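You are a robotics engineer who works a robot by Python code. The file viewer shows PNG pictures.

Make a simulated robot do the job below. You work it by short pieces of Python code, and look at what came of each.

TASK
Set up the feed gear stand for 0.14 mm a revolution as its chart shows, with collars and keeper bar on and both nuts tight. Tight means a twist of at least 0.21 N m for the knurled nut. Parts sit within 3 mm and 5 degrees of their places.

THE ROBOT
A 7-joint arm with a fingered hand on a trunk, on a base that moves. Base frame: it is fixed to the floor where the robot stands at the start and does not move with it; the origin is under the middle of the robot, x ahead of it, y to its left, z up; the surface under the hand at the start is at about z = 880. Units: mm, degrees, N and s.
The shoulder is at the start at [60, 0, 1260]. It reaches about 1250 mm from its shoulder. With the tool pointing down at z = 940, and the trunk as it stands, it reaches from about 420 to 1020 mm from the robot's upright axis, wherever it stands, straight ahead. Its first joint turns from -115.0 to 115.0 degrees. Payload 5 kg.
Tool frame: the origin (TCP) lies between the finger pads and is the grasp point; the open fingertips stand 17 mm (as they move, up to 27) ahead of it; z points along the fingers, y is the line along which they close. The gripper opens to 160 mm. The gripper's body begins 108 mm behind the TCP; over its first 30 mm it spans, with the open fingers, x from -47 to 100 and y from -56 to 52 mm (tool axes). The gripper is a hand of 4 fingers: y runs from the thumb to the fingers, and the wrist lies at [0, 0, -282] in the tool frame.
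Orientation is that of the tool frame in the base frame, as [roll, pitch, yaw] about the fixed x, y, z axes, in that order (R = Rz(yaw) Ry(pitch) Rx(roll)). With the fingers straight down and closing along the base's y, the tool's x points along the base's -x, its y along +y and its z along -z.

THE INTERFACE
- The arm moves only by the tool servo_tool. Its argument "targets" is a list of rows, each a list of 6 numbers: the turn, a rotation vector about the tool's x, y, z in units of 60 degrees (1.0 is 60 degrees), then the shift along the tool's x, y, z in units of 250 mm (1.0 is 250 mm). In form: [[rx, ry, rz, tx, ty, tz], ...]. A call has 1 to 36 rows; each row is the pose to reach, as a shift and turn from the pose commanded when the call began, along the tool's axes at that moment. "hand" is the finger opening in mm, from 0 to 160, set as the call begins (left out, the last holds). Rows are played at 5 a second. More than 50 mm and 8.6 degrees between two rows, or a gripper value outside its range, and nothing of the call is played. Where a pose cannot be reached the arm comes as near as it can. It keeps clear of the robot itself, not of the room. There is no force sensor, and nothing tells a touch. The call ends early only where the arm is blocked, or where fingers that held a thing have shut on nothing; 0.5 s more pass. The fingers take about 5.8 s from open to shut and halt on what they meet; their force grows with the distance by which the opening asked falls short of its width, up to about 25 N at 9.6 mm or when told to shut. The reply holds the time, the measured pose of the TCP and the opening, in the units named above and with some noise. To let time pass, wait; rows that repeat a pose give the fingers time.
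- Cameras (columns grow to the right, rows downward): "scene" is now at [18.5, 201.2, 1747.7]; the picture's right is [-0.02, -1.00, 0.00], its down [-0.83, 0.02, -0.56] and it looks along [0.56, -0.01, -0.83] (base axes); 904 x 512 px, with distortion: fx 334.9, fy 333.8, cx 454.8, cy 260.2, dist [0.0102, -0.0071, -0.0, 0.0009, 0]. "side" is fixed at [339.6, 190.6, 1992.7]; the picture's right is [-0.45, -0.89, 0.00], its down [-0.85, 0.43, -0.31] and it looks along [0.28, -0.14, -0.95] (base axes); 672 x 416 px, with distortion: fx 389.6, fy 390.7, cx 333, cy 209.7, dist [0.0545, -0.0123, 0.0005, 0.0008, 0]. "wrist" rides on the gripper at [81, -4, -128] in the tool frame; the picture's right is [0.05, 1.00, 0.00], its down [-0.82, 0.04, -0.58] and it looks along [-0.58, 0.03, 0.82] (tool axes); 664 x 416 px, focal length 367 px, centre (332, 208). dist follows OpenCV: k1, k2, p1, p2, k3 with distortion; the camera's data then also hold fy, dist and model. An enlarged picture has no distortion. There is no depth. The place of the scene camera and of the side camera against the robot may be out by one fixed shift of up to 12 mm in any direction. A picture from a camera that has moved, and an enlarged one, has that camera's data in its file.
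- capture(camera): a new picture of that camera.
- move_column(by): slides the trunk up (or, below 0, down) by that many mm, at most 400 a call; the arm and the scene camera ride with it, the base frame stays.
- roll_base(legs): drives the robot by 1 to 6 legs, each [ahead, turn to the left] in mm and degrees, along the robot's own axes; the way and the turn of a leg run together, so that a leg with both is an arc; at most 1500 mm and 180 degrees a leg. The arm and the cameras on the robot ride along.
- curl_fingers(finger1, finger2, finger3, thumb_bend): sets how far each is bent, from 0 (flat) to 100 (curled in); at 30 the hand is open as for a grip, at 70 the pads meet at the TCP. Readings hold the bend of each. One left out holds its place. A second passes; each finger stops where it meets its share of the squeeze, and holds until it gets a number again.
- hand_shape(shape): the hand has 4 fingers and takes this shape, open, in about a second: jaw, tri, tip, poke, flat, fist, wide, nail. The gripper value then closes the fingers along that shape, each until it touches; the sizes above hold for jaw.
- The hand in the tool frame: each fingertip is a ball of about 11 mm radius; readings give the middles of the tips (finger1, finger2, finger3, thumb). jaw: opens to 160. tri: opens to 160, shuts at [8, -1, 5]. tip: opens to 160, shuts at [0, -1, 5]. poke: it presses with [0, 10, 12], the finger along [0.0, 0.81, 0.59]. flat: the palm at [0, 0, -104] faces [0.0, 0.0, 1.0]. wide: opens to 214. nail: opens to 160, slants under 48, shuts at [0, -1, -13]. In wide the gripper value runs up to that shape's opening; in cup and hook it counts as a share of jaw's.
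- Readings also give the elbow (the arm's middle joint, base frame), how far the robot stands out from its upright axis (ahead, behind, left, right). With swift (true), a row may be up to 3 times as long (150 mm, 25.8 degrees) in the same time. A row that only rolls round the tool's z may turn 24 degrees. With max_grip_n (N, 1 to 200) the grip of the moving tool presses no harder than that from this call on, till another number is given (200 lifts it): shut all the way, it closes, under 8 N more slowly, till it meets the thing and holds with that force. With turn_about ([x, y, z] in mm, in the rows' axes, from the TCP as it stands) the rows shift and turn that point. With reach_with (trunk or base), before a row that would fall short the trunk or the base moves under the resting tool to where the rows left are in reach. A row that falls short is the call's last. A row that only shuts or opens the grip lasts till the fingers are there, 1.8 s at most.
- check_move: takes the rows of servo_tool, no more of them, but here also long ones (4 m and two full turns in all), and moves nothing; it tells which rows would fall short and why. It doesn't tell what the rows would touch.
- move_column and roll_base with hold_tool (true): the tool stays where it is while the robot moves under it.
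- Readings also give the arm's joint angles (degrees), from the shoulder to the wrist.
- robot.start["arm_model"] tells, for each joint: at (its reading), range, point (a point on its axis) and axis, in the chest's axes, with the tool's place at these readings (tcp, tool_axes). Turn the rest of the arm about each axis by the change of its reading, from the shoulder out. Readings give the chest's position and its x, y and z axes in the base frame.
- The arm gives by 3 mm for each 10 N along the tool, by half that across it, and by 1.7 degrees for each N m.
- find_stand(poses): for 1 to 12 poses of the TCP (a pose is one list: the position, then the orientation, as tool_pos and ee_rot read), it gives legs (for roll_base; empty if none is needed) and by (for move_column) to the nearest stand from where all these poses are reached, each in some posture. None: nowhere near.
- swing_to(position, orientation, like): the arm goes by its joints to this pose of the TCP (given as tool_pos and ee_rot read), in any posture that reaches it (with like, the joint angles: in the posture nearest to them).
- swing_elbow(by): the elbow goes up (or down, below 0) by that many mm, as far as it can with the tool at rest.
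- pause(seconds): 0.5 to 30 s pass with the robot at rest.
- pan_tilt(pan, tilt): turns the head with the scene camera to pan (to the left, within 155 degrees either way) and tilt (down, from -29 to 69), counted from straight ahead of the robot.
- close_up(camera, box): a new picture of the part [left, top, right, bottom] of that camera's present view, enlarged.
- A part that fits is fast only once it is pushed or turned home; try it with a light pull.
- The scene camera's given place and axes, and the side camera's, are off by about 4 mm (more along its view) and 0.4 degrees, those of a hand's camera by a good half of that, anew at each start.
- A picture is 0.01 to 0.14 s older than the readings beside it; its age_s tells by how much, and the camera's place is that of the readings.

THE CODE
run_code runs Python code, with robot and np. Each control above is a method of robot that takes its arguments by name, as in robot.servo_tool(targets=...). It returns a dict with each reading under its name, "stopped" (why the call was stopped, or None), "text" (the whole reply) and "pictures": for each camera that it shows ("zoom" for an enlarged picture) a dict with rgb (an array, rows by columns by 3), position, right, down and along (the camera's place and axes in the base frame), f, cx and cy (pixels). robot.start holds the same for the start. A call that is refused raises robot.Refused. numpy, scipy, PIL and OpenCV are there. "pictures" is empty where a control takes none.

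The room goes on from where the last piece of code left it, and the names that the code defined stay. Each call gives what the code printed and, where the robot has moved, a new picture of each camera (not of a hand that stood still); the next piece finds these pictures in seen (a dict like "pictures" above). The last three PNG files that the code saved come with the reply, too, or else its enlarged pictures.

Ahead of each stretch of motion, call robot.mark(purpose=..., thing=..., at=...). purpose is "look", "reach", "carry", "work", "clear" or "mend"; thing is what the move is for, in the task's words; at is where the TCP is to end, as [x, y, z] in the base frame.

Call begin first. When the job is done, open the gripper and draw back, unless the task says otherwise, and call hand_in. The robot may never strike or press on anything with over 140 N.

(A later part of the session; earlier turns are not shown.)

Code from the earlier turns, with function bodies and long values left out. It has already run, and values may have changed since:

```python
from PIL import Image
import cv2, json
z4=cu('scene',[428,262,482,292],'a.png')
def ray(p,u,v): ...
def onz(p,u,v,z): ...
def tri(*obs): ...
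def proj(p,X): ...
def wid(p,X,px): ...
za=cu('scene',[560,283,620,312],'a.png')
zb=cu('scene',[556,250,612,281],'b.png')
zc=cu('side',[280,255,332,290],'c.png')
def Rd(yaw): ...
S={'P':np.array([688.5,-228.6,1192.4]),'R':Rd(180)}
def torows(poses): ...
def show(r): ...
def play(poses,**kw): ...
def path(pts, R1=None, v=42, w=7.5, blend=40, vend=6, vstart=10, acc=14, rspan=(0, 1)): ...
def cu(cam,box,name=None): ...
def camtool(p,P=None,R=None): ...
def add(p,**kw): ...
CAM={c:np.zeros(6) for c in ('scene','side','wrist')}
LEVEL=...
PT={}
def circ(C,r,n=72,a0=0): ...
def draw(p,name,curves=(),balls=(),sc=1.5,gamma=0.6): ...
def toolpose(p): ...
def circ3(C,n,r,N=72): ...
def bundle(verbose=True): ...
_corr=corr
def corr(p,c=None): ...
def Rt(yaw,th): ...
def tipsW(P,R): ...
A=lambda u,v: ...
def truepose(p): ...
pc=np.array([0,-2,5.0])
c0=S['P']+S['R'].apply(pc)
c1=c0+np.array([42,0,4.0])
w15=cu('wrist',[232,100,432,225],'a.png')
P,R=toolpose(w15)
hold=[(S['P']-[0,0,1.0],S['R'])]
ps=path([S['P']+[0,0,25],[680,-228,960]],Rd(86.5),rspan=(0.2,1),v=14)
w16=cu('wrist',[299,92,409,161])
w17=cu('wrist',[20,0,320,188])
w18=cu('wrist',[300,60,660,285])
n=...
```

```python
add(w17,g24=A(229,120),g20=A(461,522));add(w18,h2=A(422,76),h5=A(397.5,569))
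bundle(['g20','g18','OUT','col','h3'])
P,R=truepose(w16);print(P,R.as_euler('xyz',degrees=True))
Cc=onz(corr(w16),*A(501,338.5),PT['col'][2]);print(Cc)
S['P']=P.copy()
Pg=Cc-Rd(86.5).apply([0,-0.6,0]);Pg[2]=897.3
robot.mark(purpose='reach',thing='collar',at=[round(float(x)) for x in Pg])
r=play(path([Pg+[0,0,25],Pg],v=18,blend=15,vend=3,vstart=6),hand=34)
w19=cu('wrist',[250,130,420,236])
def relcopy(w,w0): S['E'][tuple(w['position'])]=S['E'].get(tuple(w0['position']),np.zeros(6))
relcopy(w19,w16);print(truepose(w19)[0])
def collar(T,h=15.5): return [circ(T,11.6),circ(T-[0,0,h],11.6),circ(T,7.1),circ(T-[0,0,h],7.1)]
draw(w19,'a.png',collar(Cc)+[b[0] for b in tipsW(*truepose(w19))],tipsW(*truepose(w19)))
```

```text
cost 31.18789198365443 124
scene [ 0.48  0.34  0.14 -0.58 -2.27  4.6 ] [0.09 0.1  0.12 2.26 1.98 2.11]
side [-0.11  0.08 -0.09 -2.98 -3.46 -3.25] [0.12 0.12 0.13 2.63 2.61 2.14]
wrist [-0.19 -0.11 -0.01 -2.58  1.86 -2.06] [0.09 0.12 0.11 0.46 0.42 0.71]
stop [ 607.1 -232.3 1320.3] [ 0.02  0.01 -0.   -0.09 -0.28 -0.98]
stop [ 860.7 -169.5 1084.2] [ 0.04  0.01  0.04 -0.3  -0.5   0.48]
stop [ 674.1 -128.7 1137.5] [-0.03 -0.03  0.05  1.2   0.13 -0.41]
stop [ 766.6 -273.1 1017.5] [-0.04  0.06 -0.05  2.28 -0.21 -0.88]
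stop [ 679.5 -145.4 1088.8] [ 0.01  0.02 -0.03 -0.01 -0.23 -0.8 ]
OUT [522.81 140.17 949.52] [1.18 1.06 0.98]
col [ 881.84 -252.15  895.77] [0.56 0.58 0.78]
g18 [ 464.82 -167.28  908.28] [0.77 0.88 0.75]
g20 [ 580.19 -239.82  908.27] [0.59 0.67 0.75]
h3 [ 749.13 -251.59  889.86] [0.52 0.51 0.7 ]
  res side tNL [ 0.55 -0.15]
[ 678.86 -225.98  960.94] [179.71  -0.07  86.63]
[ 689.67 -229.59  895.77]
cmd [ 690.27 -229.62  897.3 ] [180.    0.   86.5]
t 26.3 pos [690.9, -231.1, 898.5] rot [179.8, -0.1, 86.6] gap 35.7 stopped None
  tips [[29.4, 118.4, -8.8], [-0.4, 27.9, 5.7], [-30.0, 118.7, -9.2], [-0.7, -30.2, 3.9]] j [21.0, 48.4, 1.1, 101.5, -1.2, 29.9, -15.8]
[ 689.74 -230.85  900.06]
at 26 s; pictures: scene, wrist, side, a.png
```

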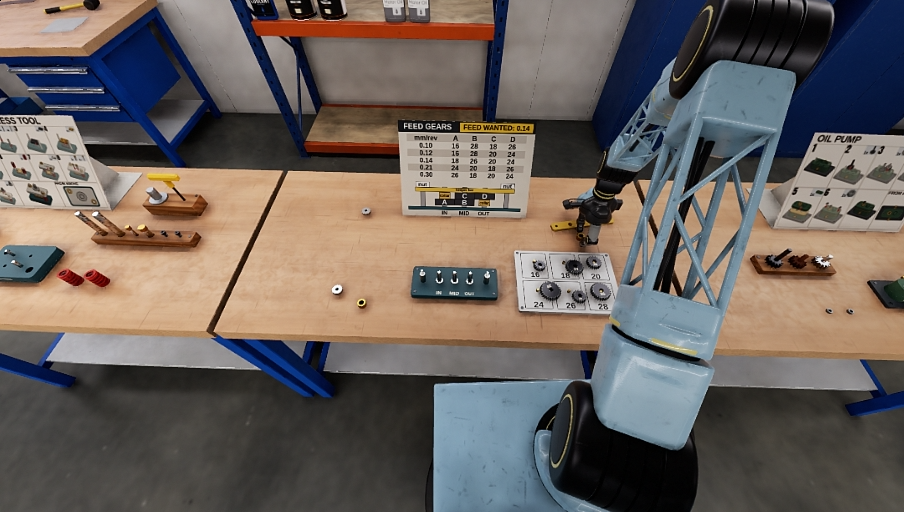

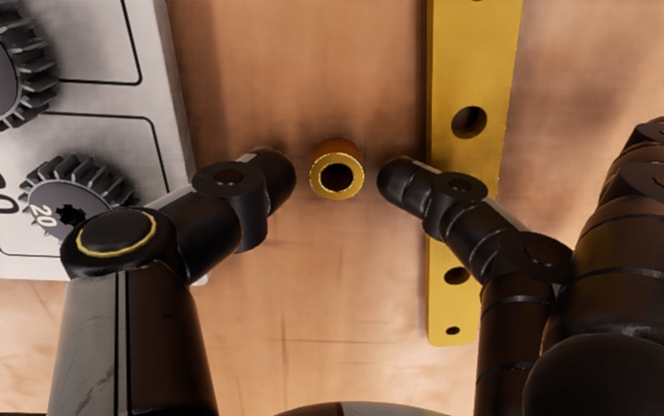

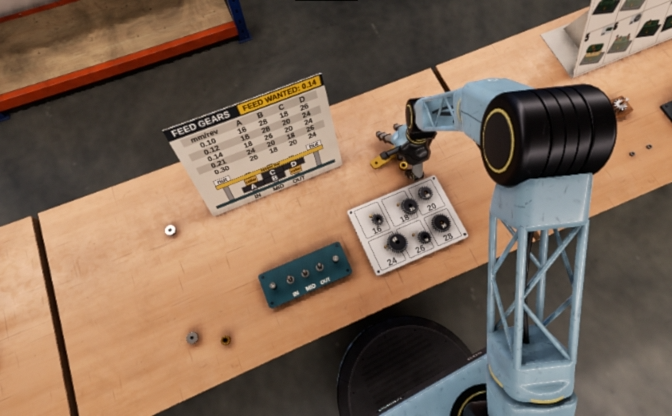

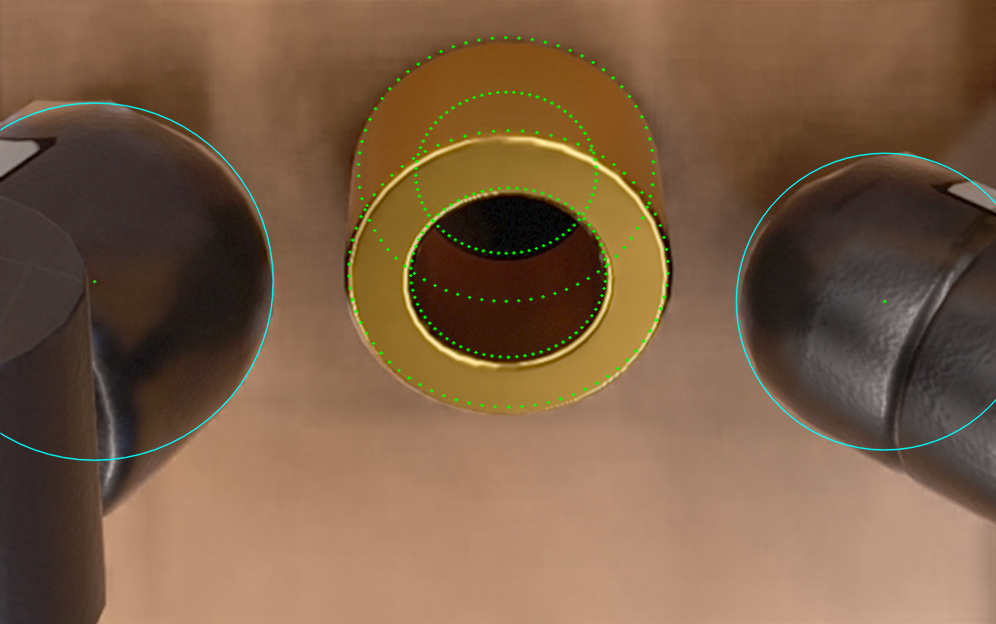

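```python
w20=cu('wrist',[10,160,170,260]);w21=cu('wrist',[414,87,524,156]);w22=cu('wrist',[385,258,525,346])
s5=cu('scene',[555,220,610,251]);d3=cu('side',[378,150,428,181])
def tile(items,name,cols=2):
    ims=[]
    for p,cur,balls in items:
        draw(p,'tmp.png',cur,balls,sc=1.0,gamma=0.55);im=np.array(Image.open('tmp.png'));ims.append(im)
    H=max(i.shape[0] for i in ims);W=max(i.shape[1] for i in ims);rows=(len(ims)+cols-1)//cols
    out=np.zeros((H*rows,W*cols,3),np.uint8)
    for k,i in enumerate(ims): out[k//cols*H:k//cols*H+i.shape[0],k%cols*W:k%cols*W+i.shape[1]]=i
    import os;os.remove('tmp.png');Image.fromarray(out).save(name)
tile([(w20,[PT['g20'],circ(PT['g20'],7.3)],()),(w21,[PT['h2'],circ(PT['h2'],7)],()),(w22,[PT['h4'],PT['h5'],circ(PT['h4'],7),circ(PT['h5'],4.4)],())],'a.png')
b=tipsW(*truepose(w19));draw(s5,'b.png',collar(Cc),b,1.2);draw(d3,'c.png',collar(Cc),b)
```

```text
at 26 s; pictures: a.png, b.png, c.png
```

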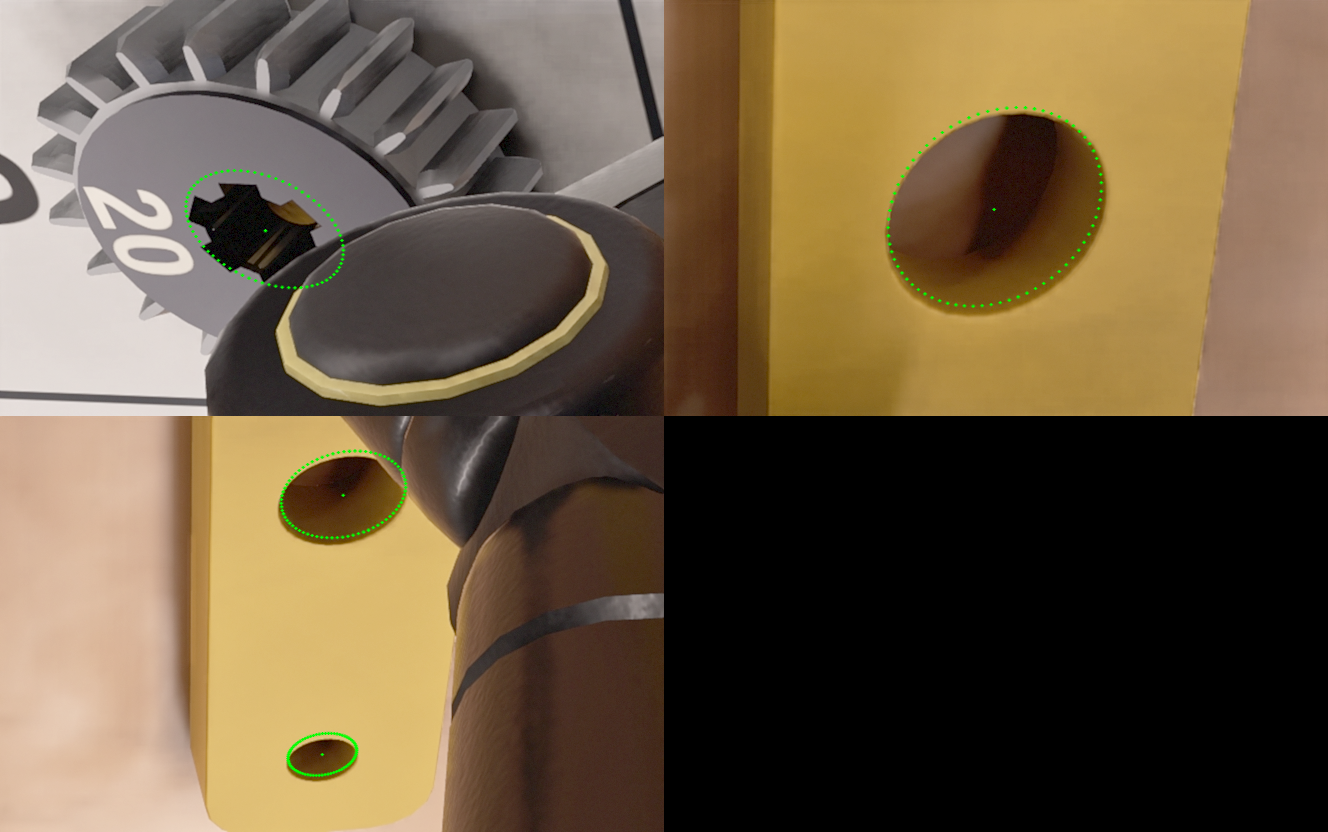

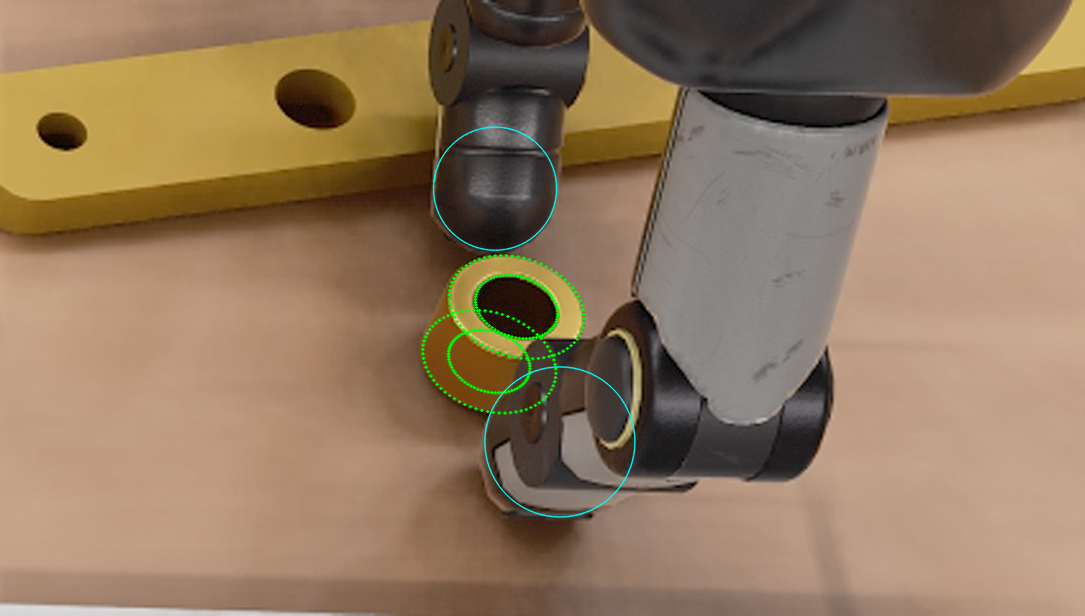

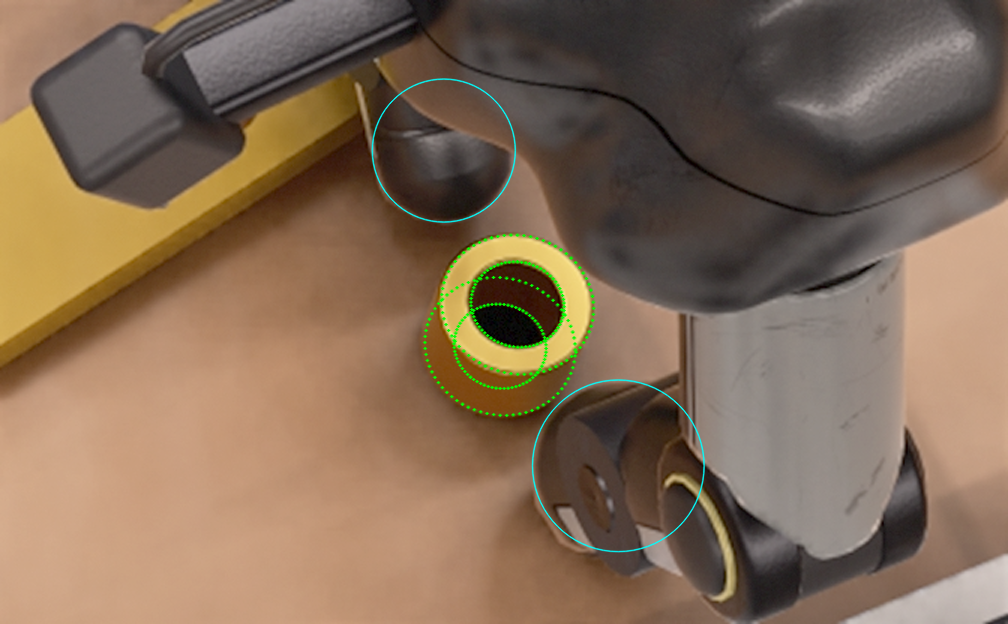

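```python
P0=S['P'].copy();R0=S['R']
r=play([(P0+[0,1.5,1.8],R0),(P0+[0,1.5,1.8],R0),(P0+[0,1.5,1.0],R0),(P0+[0,1.5,0],R0),(P0+[0,1.5,-0.5],R0)],hand=14,max_grip_n=4)
w23=cu('wrist',[279,140,389,209]);print(toolpose(w23)[0])
robot.mark(purpose='carry',thing='collar',at=[523,140,926])
r=play([(P0+[0,1.5,3],R0),(P0+[0,1.5,7],R0)])
w24=cu('wrist',[279,140,389,209]);print(toolpose(w24)[0])
tile([(w23,(),()),(w24,(),())],'a.png')
```

```text
cmd [ 690.27 -228.12  896.8 ] [180.    0.   86.5]
t 27.8 pos [691.0, -228.0, 898.0] rot [179.9, -0.1, 86.6] gap 21.0 stopped None
  tips [[30.6, 110.6, -3.7], [0.1, 20.5, 5.5], [-30.0, 114.4, -5.5], [-0.2, -22.9, 3.7]] j [20.8, 48.4, 1.0, 101.6, -1.2, 29.9, -15.6]
[ 690.2  -228.07  897.15]
cmd [ 690.27 -228.12  904.3 ] [180.    0.   86.5]
t 28.5 pos [691.5, -227.8, 903.8] rot [179.7, 0.0, 86.6] gap 20.3 stopped None
  tips [[30.2, 108.3, -2.0], [0.1, 20.5, 5.5], [-30.4, 108.1, -1.5], [-0.2, -22.9, 3.7]] j [20.8, 47.8, 1.1, 101.8, -1.2, 30.1, -15.6]
[ 690.82 -229.45  903.8 ]
at 29 s; pictures: scene, wrist, side, a.png
```

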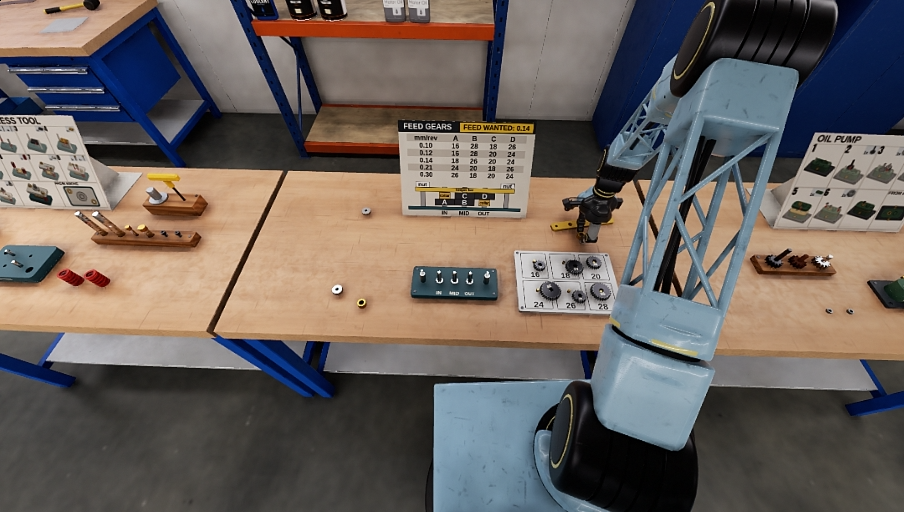

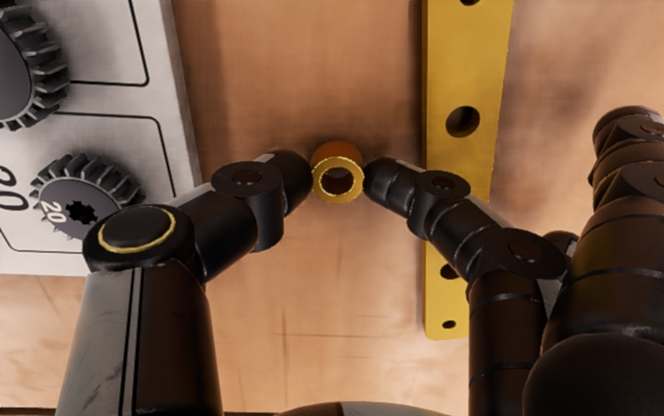

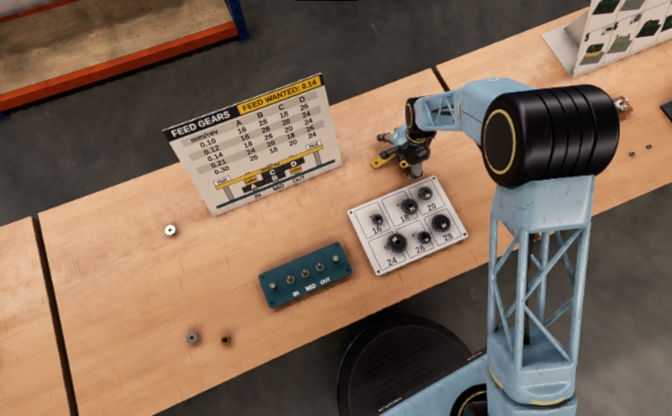

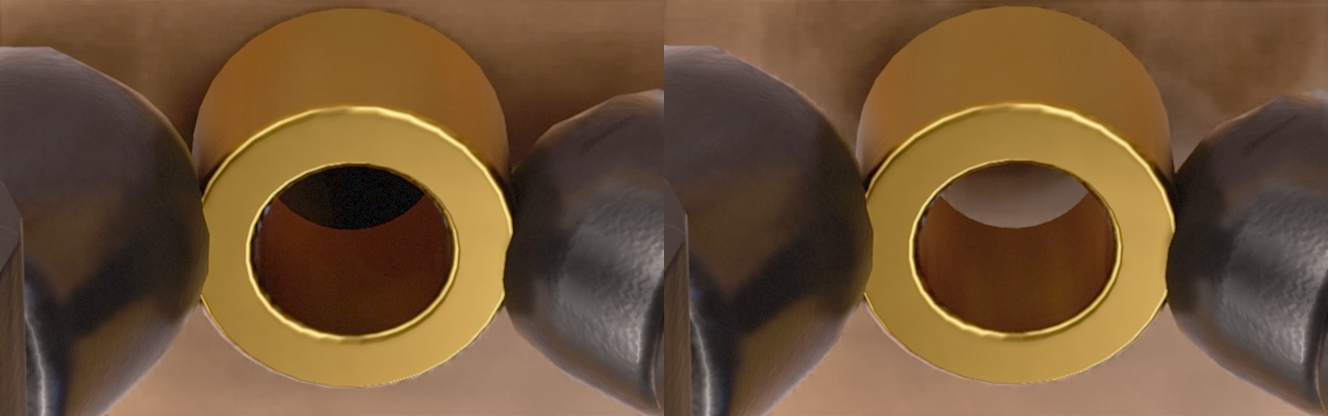

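```python
r=robot.pause(seconds=1.5);show(r)
w25=cu('wrist',[279,140,389,209]);print(toolpose(w25)[0])
tile([(w24,(),()),(w25,(),())],'a.png')
def shift(p,q,box):
    x0,y0,x1,y1=box
    a=cv2.cvtColor(p['rgb'],cv2.COLOR_RGB2GRAY).astype(np.float32);b=cv2.cvtColor(q['rgb'],cv2.COLOR_RGB2GRAY).astype(np.float32)
    return cv2.phaseCorrelate(a[y0:y1,x0:x1].copy(),b[y0:y1,x0:x1].copy(),cv2.createHanningWindow((x1-x0,y1-y0),cv2.CV_32F))
print(shift(w23,w24,(210,90,500,400)),shift(w24,w25,(210,90,500,400)))
```

```text
t 30.0 pos [690.8, -229.1, 903.5] rot [179.7, 0.0, 86.6] gap 20.3 stopped None
  tips [[30.2, 108.3, -2.0], [0.1, 20.5, 5.5], [-30.4, 108.1, -1.5], [-0.2, -22.9, 3.7]] j [20.8, 47.9, 1.1, 101.8, -1.2, 30.1, -15.6]
[ 689.24 -227.79  903.85]
((-1.0820261060441965, -3.152688371886086), 0.8639411576588949) ((0.03896972077615146, -0.11971378496821217), 0.8850923458735148)
at 30 s; pictures: scene, wrist, side, a.png
```

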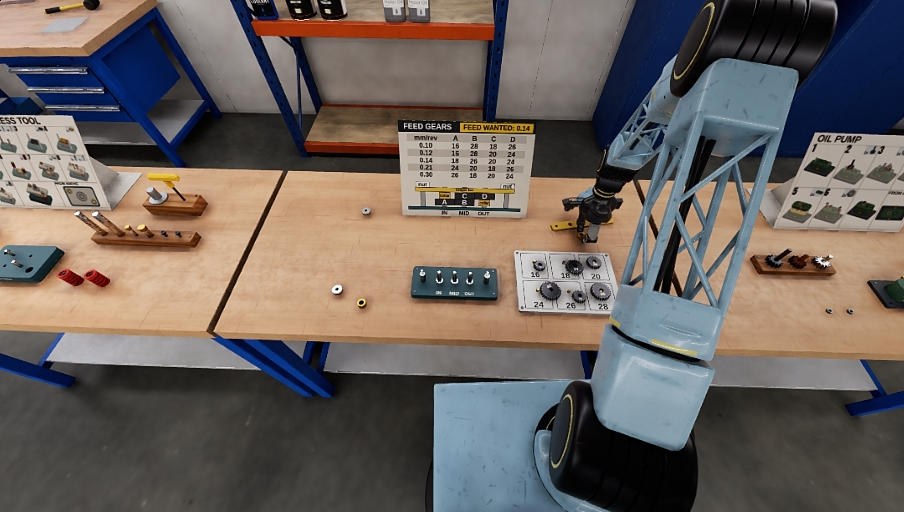

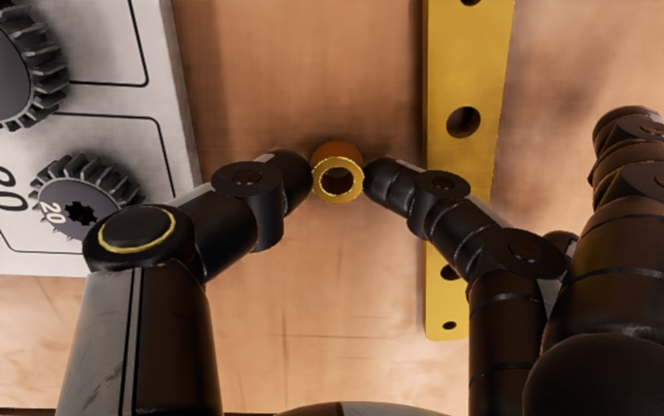

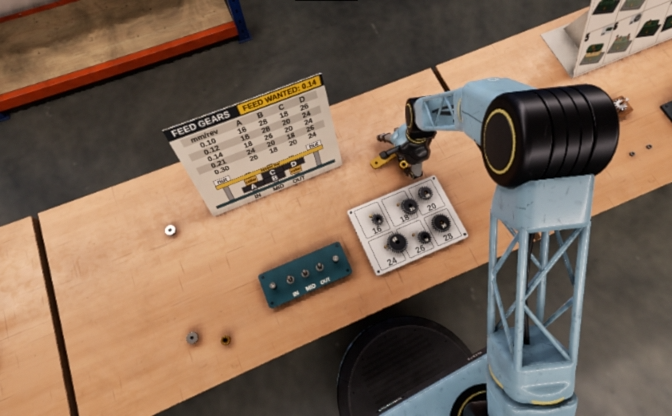

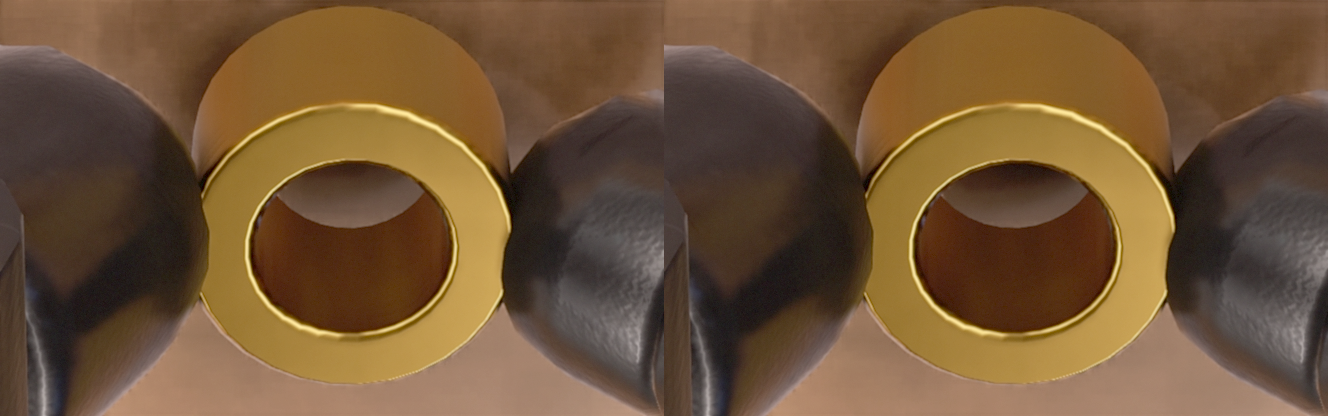

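```python
T=PT['OUT']
r=play(path([[690,-228,965],[T[0]+30,T[1]-60,1008],[T[0]+0.6,T[1],1008]],v=40,blend=45,vstart=7))
w26=cu('wrist',[279,140,389,209]);print(shift(w25,w26,(210,90,500,400)))
def cuat(cam,X,half=55):
    base=robot.capture(camera=cam)['pictures'][cam];base['cam']=cam
    u,v=proj(corr(base),X);H,W=base['rgb'].shape[:2];hv=half*H/W
    u=np.clip(u,half,W-half);v=np.clip(v,hv,H-hv)
    return cu(cam,[u-half,v-hv,u+half,v+hv])
w27=cuat('wrist',PT['OUT']-[0,0,25],75);w28=cuat('wrist',PT['MID']-[0,0,25],75)
ks=['OUT','MID','postR','boltFR','boltNR']
tile([(w,[PT[k] for k in ks],()) for w in (w26,w27,w28)],'a.png')
```

```text
cmd [ 523.41  140.17 1008.  ] [180.    0.   86.5]
t 33.4 pos [522.9, 141.6, 1008.6] rot [179.9, 0.0, 86.5] gap 20.3 stopped None
  tips [[30.2, 108.3, -2.0], [0.1, 20.5, 5.5], [-30.4, 108.1, -1.5], [-0.2, -22.9, 3.7]] j [-17.5, 25.3, -0.6, 130.1, 0.6, 24.5, 19.9]
((0.4382633194027221, -0.3164412939236456), 0.9104265486399332)
at 33 s; pictures: scene, wrist, side, a.png
```

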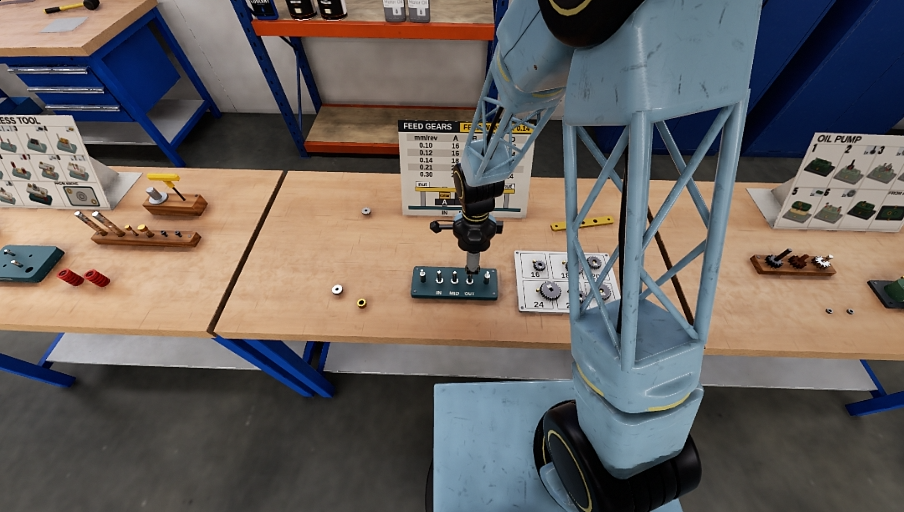

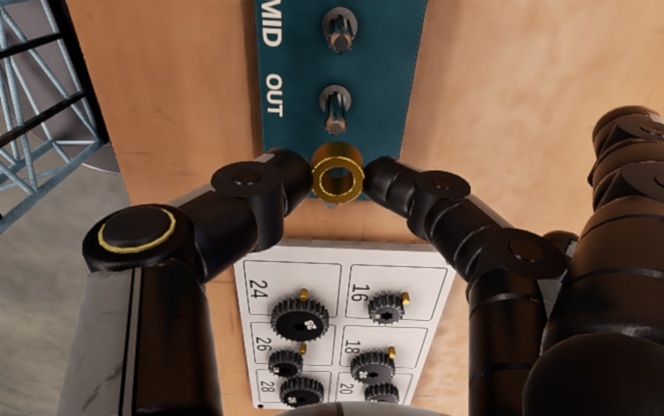

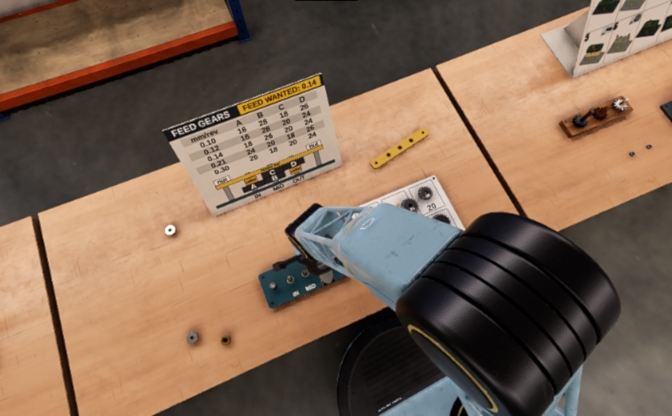

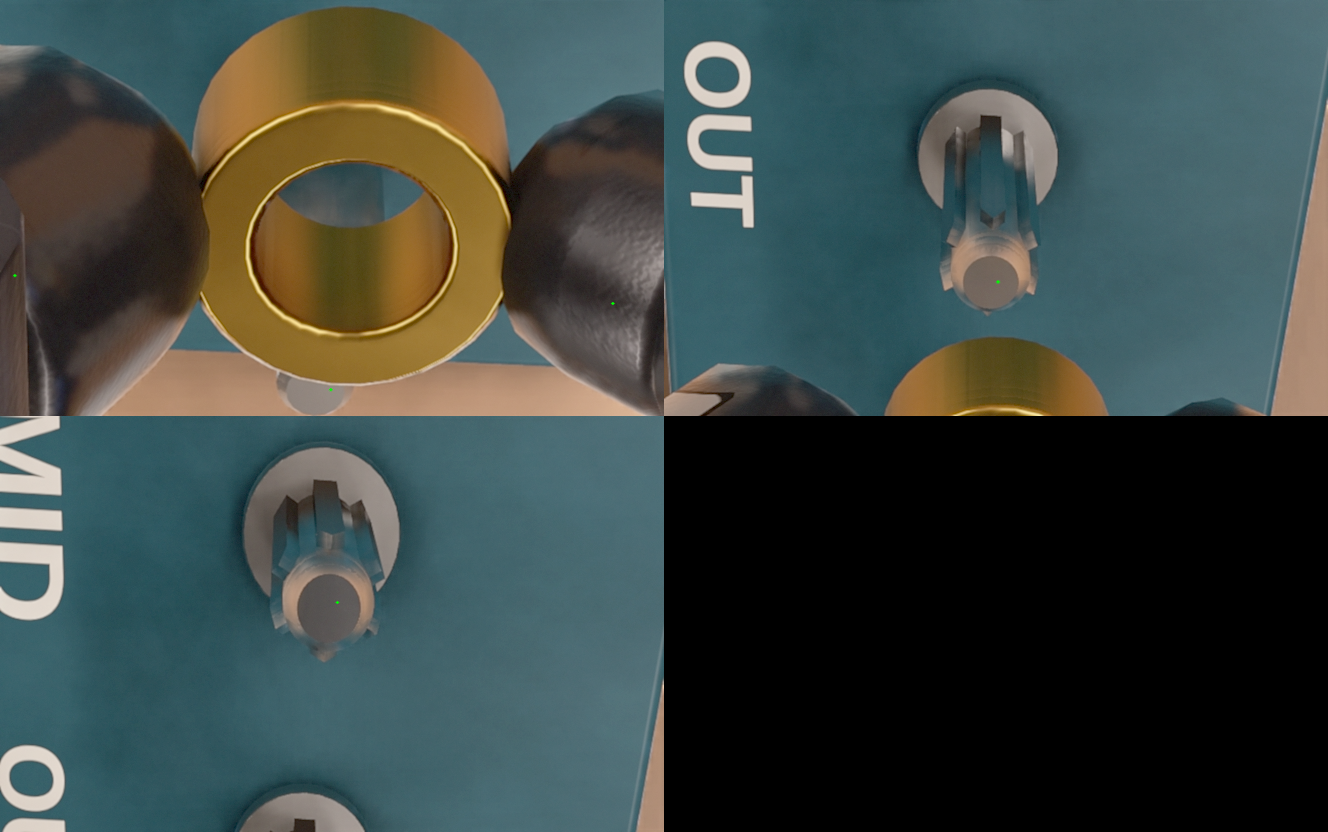

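```python
add(w27,OUT=(327,282.5),fOUT=(324,158));add(w28,MID=(329,193),fMID=(322,114))
add(z4,fIN=(214.5,308),fMID=(445.5,315),fOUT=(677,322),IN=(206,179.5),MID=(446.5,186.5),OUT=(687,194))
add(zc,fIN=(152,296),fMID=(326.5,220),fOUT=(500,147),IN=(130.5,265.5),MID=(313,187.5),OUT=(494,111))
add(w26,postR=(316,392))
LEVEL.append(['fIN','fMID','fOUT'])
w29=cu('wrist',[235,275,460,416]);draw(w29,'a.png',[PT[k] for k in ['g28','g16','g18','g24','g26','g20','tNR']])
bundle(['IN','MID','OUT','fIN','fMID','fOUT','postL','postR','boltFR'])
P,R=truepose(w27);print(P,R.as_euler('xyz',degrees=True))
def intool(p):
    # this picture's camera in the tool frame
    q=_corr(p,CAM['wrist']);P,R=toolpose(p);q=dict(q);q['position']=R.inv().apply(q['position']-P)
    for k in('right','down','along'): q[k]=R.inv().apply(q[k])
    q['cam']='id';return q
CAMID=np.zeros(6)
def corr(p,c=None):
    if p['cam']=='id': return p
    if c is None:
        c=CAM[p['cam']]+(S['E'].get(tuple(p['position']),0) if p['cam']=='wrist' else 0)
    return _corr(p,c)
qt=intool(w26);ct=onz(qt,352,250,2.6);print(ct)
draw(qt,'b.png',[circ(ct,11.8),circ(ct+[0,0,15.5],11.8),circ(ct,7.3),circ(ct+[0,0,15.5],7.1)])
```

```text
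cost 37.107305272182685 152
scene [ 0.49  0.32  0.08  0.3  -1.69  4.85] [0.09 0.09 0.09 1.92 1.78 1.68]
side [-0.07  0.05 -0.15 -2.02 -2.64 -2.76] [0.11 0.11 0.11 2.38 2.31 1.7 ]
wrist [-0.2  -0.07 -0.07 -2.64  1.84 -2.08] [0.08 0.11 0.1  0.45 0.41 0.69]
stop [ 607.1 -232.3 1320.3] [ 0.03 -0.   -0.   -0.18 -0.35 -0.98]
stop [ 860.7 -169.5 1084.2] [ 0.04  0.01  0.05 -0.37 -0.57  0.44]
stop [ 674.1 -128.7 1137.5] [-0.03 -0.03  0.06  1.08  0.2  -0.31]
stop [ 766.6 -273.1 1017.5] [-0.03  0.07 -0.04  2.38 -0.15 -0.75]
stop [ 679.5 -145.4 1088.8] [ 0.01  0.02 -0.03 -0.08 -0.14 -0.71]
stop [ 523.1  221.7 1136.3] [-0.01  0.02 -0.03  0.67 -0.05 -0.32]
IN [528.01 227.62 948.93] [0.99 0.81 0.81]
MID [525.43 183.7  948.94] [0.91 0.81 0.81]
OUT [522.69 139.79 948.92] [0.86 0.81 0.8 ]
boltFR [556.01  68.95 902.17] [0.75 0.71 0.75]
fIN [527.93 227.81 903.25] [1.   0.87 0.89]
fMID [525.42 184.02 903.24] [0.92 0.82 0.89]
fOUT [522.63 139.85 903.25] [0.86 0.8  0.89]
postL [531.09 275.77 954.  ] [1.08 0.92 0.75]
postR [519.98  92.06 953.99] [0.8  0.77 0.74]
  res side IN [-0.7  -0.16]
  res side tNL [ 0.56 -0.13]
[ 522.64  140.55 1008.23] [179.88  -0.01  86.54]
[-0.14  0.21  2.6 ]
at 33 s; pictures: a.png, b.png
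```

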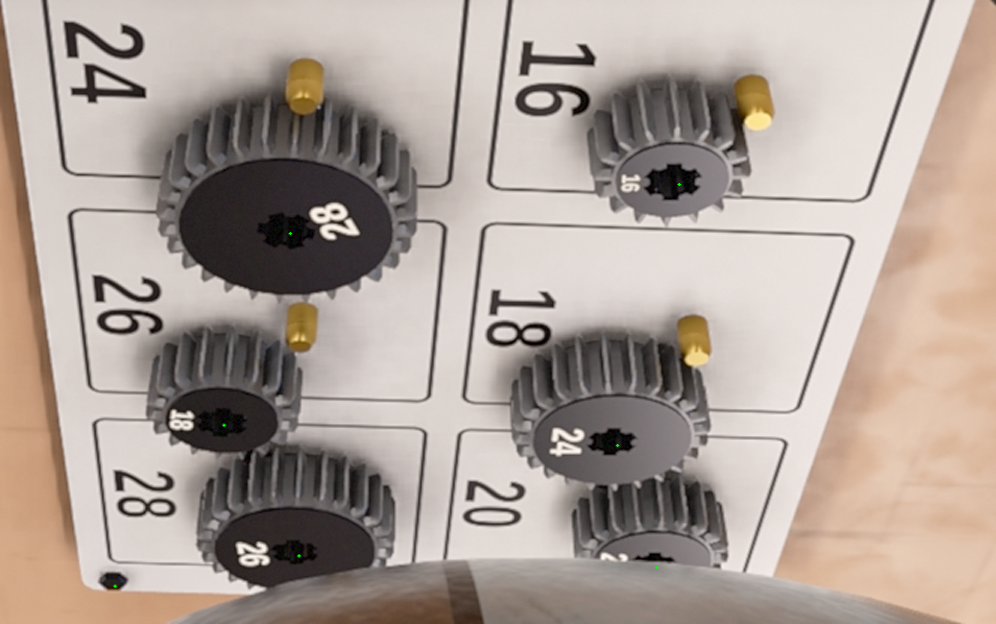

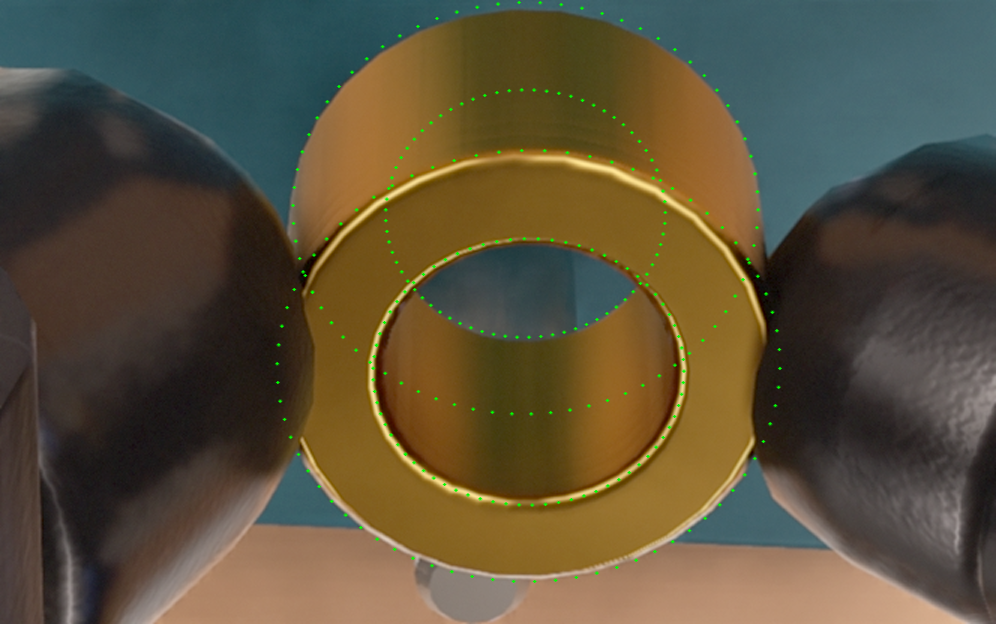

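```python
add(w29,g28=A(285.5,231),g16=A(671.5,182),g18=A(221.5,422),g24=A(612,441.5),g26=A(294,552),tNR=A(113,582))
bundle(['OUT','fOUT','g18'])
P,R=truepose(w27);print(P,R.as_euler('xyz',degrees=True));S['P']=P.copy()
T=(PT['OUT']+PT['fOUT'])/2-R.apply(ct*[1,1,0])
ps=[(np.array([T[0],T[1],z]),Rd(86.5)) for z in (999,985,974,967,961,955,949,942,935,929,924,921.3)]
r=play(ps)
w30=cu('wrist',[279,140,389,209]);print(shift(w26,w30,(210,90,500,400)))
s6=cuat('scene',PT['fOUT'],35)
tile([(w30,(),())],'a.png');draw(s6,'b.png',sc=1)
```

```text
cost 40.04348981045144 164
scene [ 0.47  0.31  0.07  0.55 -1.88  5.04] [0.08 0.09 0.09 1.88 1.74 1.68]
side [-0.09  0.05 -0.17 -1.99 -2.94 -2.5 ] [0.1  0.11 0.1  2.32 2.23 1.69]
wrist [-0.23 -0.08 -0.07 -2.61  1.78 -2.14] [0.07 0.1  0.09 0.43 0.39 0.69]
stop [ 607.1 -232.3 1320.3] [ 0.04  0.   -0.01 -0.19 -0.43 -0.9 ]
stop [ 860.7 -169.5 1084.2] [ 0.04  0.01  0.04 -0.39 -0.59  0.5 ]
stop [ 674.1 -128.7 1137.5] [-0.03 -0.04  0.05  1.15  0.21 -0.25]
stop [ 766.6 -273.1 1017.5] [-0.01  0.09 -0.05  2.39 -0.11 -0.7 ]
stop [ 679.5 -145.4 1088.8] [ 0.01  0.02 -0.04 -0.07 -0.11 -0.61]
stop [ 523.1  221.7 1136.3] [-0.06  0.01  0.01  0.68  0.03 -0.7 ]
OUT [522.71 139.59 948.85] [0.84 0.8  0.79]
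fOUT [522.64 139.64 903.17] [0.84 0.78 0.87]
g18 [ 465.03 -167.85  908.37] [0.61 0.72 0.71]
  res side IN [-0.7  -0.17]
  res side tNL [ 0.55 -0.12]
[ 522.63  140.62 1008.65] [179.86   0.03  86.51]
cmd [522.47 139.77 921.3 ] [180.    0.   86.5]
t 36.2 pos [522.6, 141.0, 919.3] rot [179.9, -0.1, 86.5] gap 20.6 stopped None
  tips [[30.2, 108.3, -2.0], [0.1, 20.5, 5.5], [-30.4, 108.1, -1.5], [-0.2, -22.9, 3.7]] j [-16.9, 35.8, -0.2, 129.9, 0.9, 14.2, 19.3]
((44.69874749564775, 7.5679238730765235), -0.011452605247497558)
at 36 s; pictures: scene, wrist, side, a.png, b.png
```

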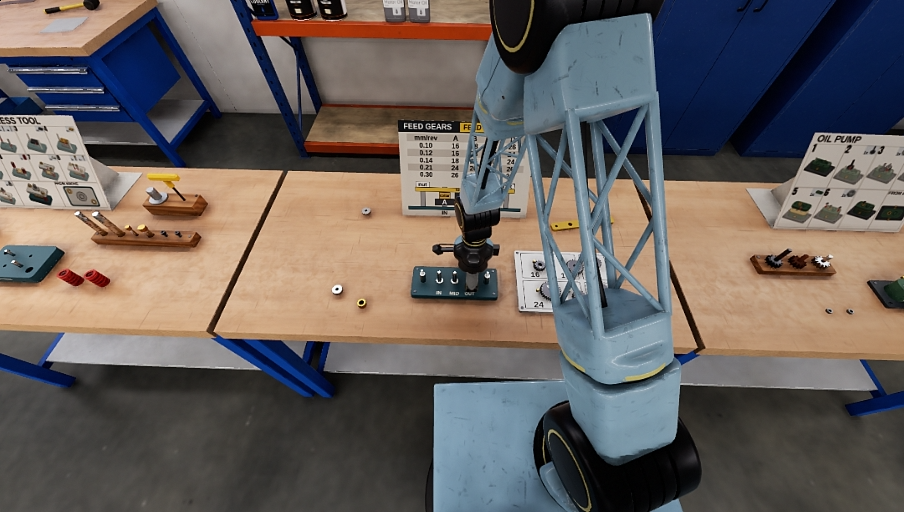

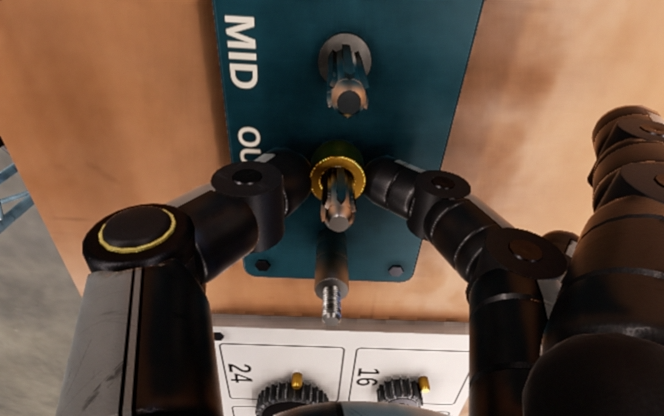

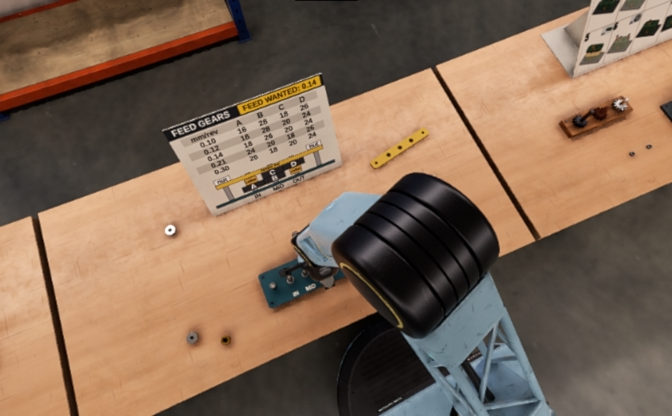

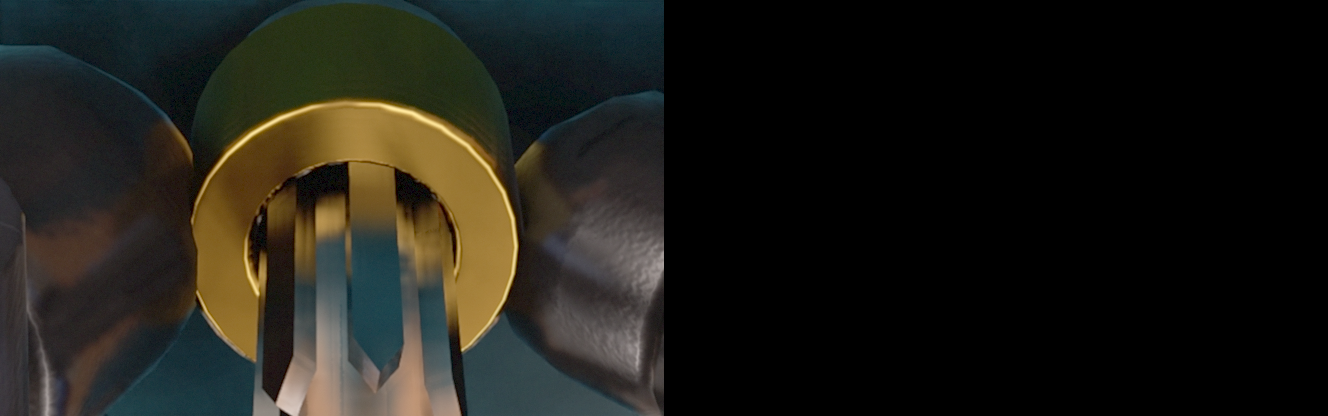

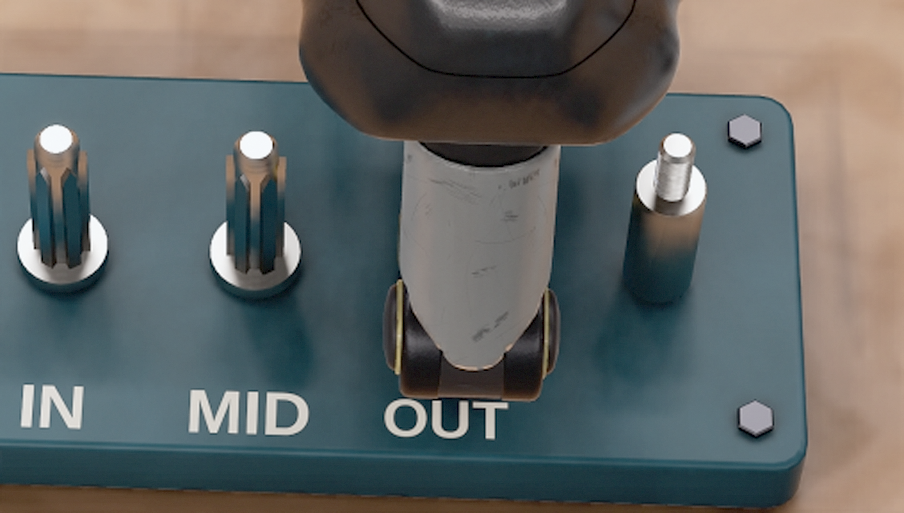

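```python
w31=cu('wrist',[272,28,422,122]);w32=cu('wrist',[284,178,394,247]);w33=cu('wrist',[246,232,416,338]);w34=cu('wrist',[276,265,386,334])
ks=['OUT','MID','fMID','postR','boltFR','boltNR']
tile([(w,[PT[k] for k in ks],()) for w in (w31,w32,w33,w34)],'a.png')
```

```text
at 36 s; pictures: a.png
```

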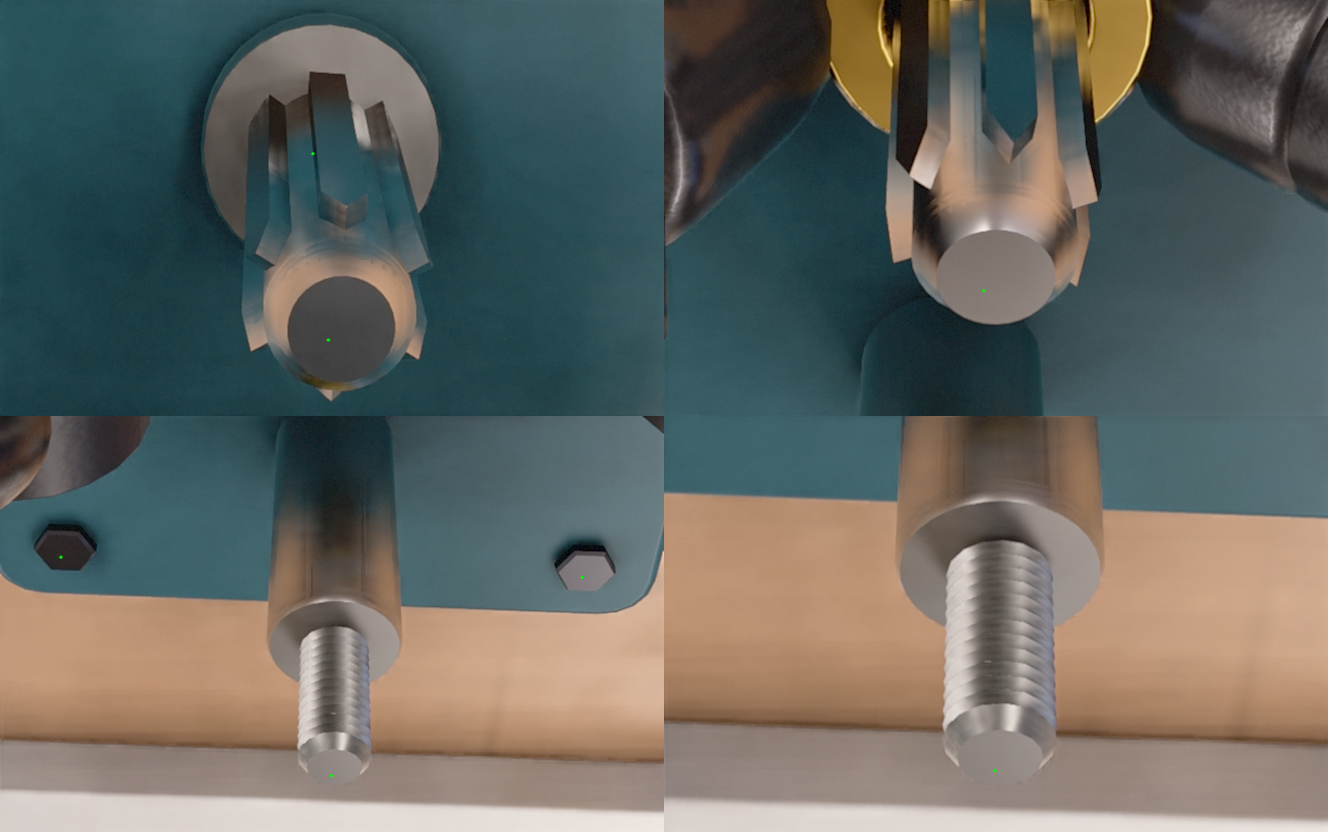

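```python
add(w31,MID=(341.5,331),fMID=(322,149));add(w32,OUT=(332,278));add(w33,boltNR=(65.5,134),boltFR=(585.5,155));add(w34,postR=(336.5,342))
bundle(['IN','MID','OUT','fIN','fMID','fOUT','postL','postR','boltFR','g18','g26','g20','g24'])
P,R=truepose(w31);print('tool',P,R.as_euler('xyz',degrees=True),'cmd',S['P'])
def online(q,u,v,X):
    # point on the upright line through X nearest to the ray
    o,d=ray(q,u,v);t=((np.array(X)-o)[:2]@d[:2])/(d[:2]@d[:2]);return o+t*d
print('collar top',online(corr(w30),354,251,PT['fOUT']))
print('shoulder',online(corr(w34),336,152,PT['postR']))
q=corr(w34);print('stud dia',wid(q,PT['postR']-[0,0,2],112),'tip',wid(q,PT['postR'],84),'post',wid(q,PT['postR']-[0,0,20],205))
q=corr(w32);print('tip',wid(q,PT['OUT'],119),'core',wid(q,PT['OUT']-[0,0,3],164))
q=corr(w31)
for uv in [(309,72),(344,74),(270,95),(249,124),(382,101),(400,130)]:
    d=onz(q,*uv,PT['fMID'][2])-PT['fMID'];print(np.hypot(*d[:2]),np.degrees(np.arctan2(d[1],d[0])))
print('spline tip z',online(q,345,205,PT['MID']+[0.4,6.5,0]),online(q,345,192,PT['MID']+[0.4,6.5,0]))
def rect(p,C,half=32,res=12,gamma=0.55,R=None):
    # top view of the plane through C: picture right = +x, up = +y
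    n=int(2*half*res);g=(np.arange(n)-n/2)/res;X,Y=np.meshgrid(g,-g)
    L=np.stack([X,Y,0*X],-1).reshape(-1,3)
    if R is not None: L=R.apply(L)
    uv=proj(corr(p),L+C).reshape(n,n,2).astype(np.float32)-0.5
    im=cv2.remap(p['rgb'],uv[...,0],uv[...,1],cv2.INTER_CUBIC)
    return (255*(im/255.)**gamma).astype(np.uint8)
ims=[rect(za,PT['g18'],res=8),rect(za,PT['g26'],res=8),rect(zb,PT['g20'],res=8),rect(zb,PT['g24'],res=8)]
Image.fromarray(np.vstack([np.hstack(ims[:2]),np.hstack(ims[2:])])).save('a.png')
```

```text
cost 41.45855083441263 176
scene [ 0.47  0.33  0.09  0.26 -2.03  5.29] [0.08 0.09 0.08 1.75 1.67 1.58]
side [-0.09  0.06 -0.14 -2.23 -3.19 -2.32] [0.1  0.11 0.09 2.26 2.14 1.6 ]
wrist [-0.23 -0.08 -0.06 -2.61  1.77 -2.19] [0.07 0.09 0.08 0.42 0.39 0.69]
stop [ 607.1 -232.3 1320.3] [ 0.04  0.   -0.   -0.16 -0.46 -0.81]
stop [ 860.7 -169.5 1084.2] [ 0.04  0.01  0.05 -0.39 -0.59  0.59]
stop [ 674.1 -128.7 1137.5] [-0.03 -0.05  0.05  1.21  0.12 -0.16]
stop [ 766.6 -273.1 1017.5] [-0.    0.08 -0.04  2.33 -0.18 -0.66]
stop [ 679.5 -145.4 1088.8] [ 0.01  0.02 -0.03 -0.02 -0.21 -0.53]
stop [ 523.1  221.7 1136.3] [-0.05  0.    0.03  0.95 -0.11 -0.61]
stop [ 524.6  220.3 1048.5] [-0.02  0.01 -0.06 -0.47  0.5  -0.5 ]
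IN [528.34 227.51 948.72] [0.84 0.71 0.75]
MID [525.79 183.64 948.71] [0.76 0.71 0.75]
OUT [523.   139.67 948.72] [0.71 0.71 0.75]
boltFR [556.21  68.89 902.08] [0.64 0.63 0.72]
fIN [528.22 227.7  903.09] [0.85 0.77 0.84]
fMID [525.77 183.92 903.08] [0.76 0.71 0.83]
fOUT [522.91 139.73 903.09] [0.72 0.7  0.83]
g18 [ 465.13 -167.72  908.31] [0.56 0.65 0.69]
g20 [ 580.26 -240.02  908.29] [0.5  0.55 0.69]
g24 [ 565.51 -177.8   908.34] [0.49 0.55 0.69]
g26 [ 480.31 -232.81  908.32] [0.57 0.65 0.69]
postL [531.35 275.63 953.99] [0.92 0.81 0.72]
postR [520.14  91.95 953.99] [0.66 0.67 0.71]
  res side IN [-0.7  -0.18]
  res side tNL [ 0.57 -0.11]
tool [522.52 139.02 920.77] [-180.     -0.09   86.41] cmd [522.47 139.77 921.3 ]
collar top [522.86 139.73 919.74]
shoulder [519.9   91.95 936.64]
stud dia 7.878701238965516 tip 5.84712721377515 post 15.78039816064679
tip 7.028600638519041 core 9.867749639084831
6.338453943278738 100.28431601877304
6.329223627277875 72.91640294496776
6.293516238273479 135.33611873696654
6.651962689068882 161.81669563252782
6.449630915363127 36.65093370438665
6.971469035579996 12.094812814575828
spline tip z [526.18 190.14 943.34] [526.3  190.15 940.34]
at 36 s; pictures: a.png
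```

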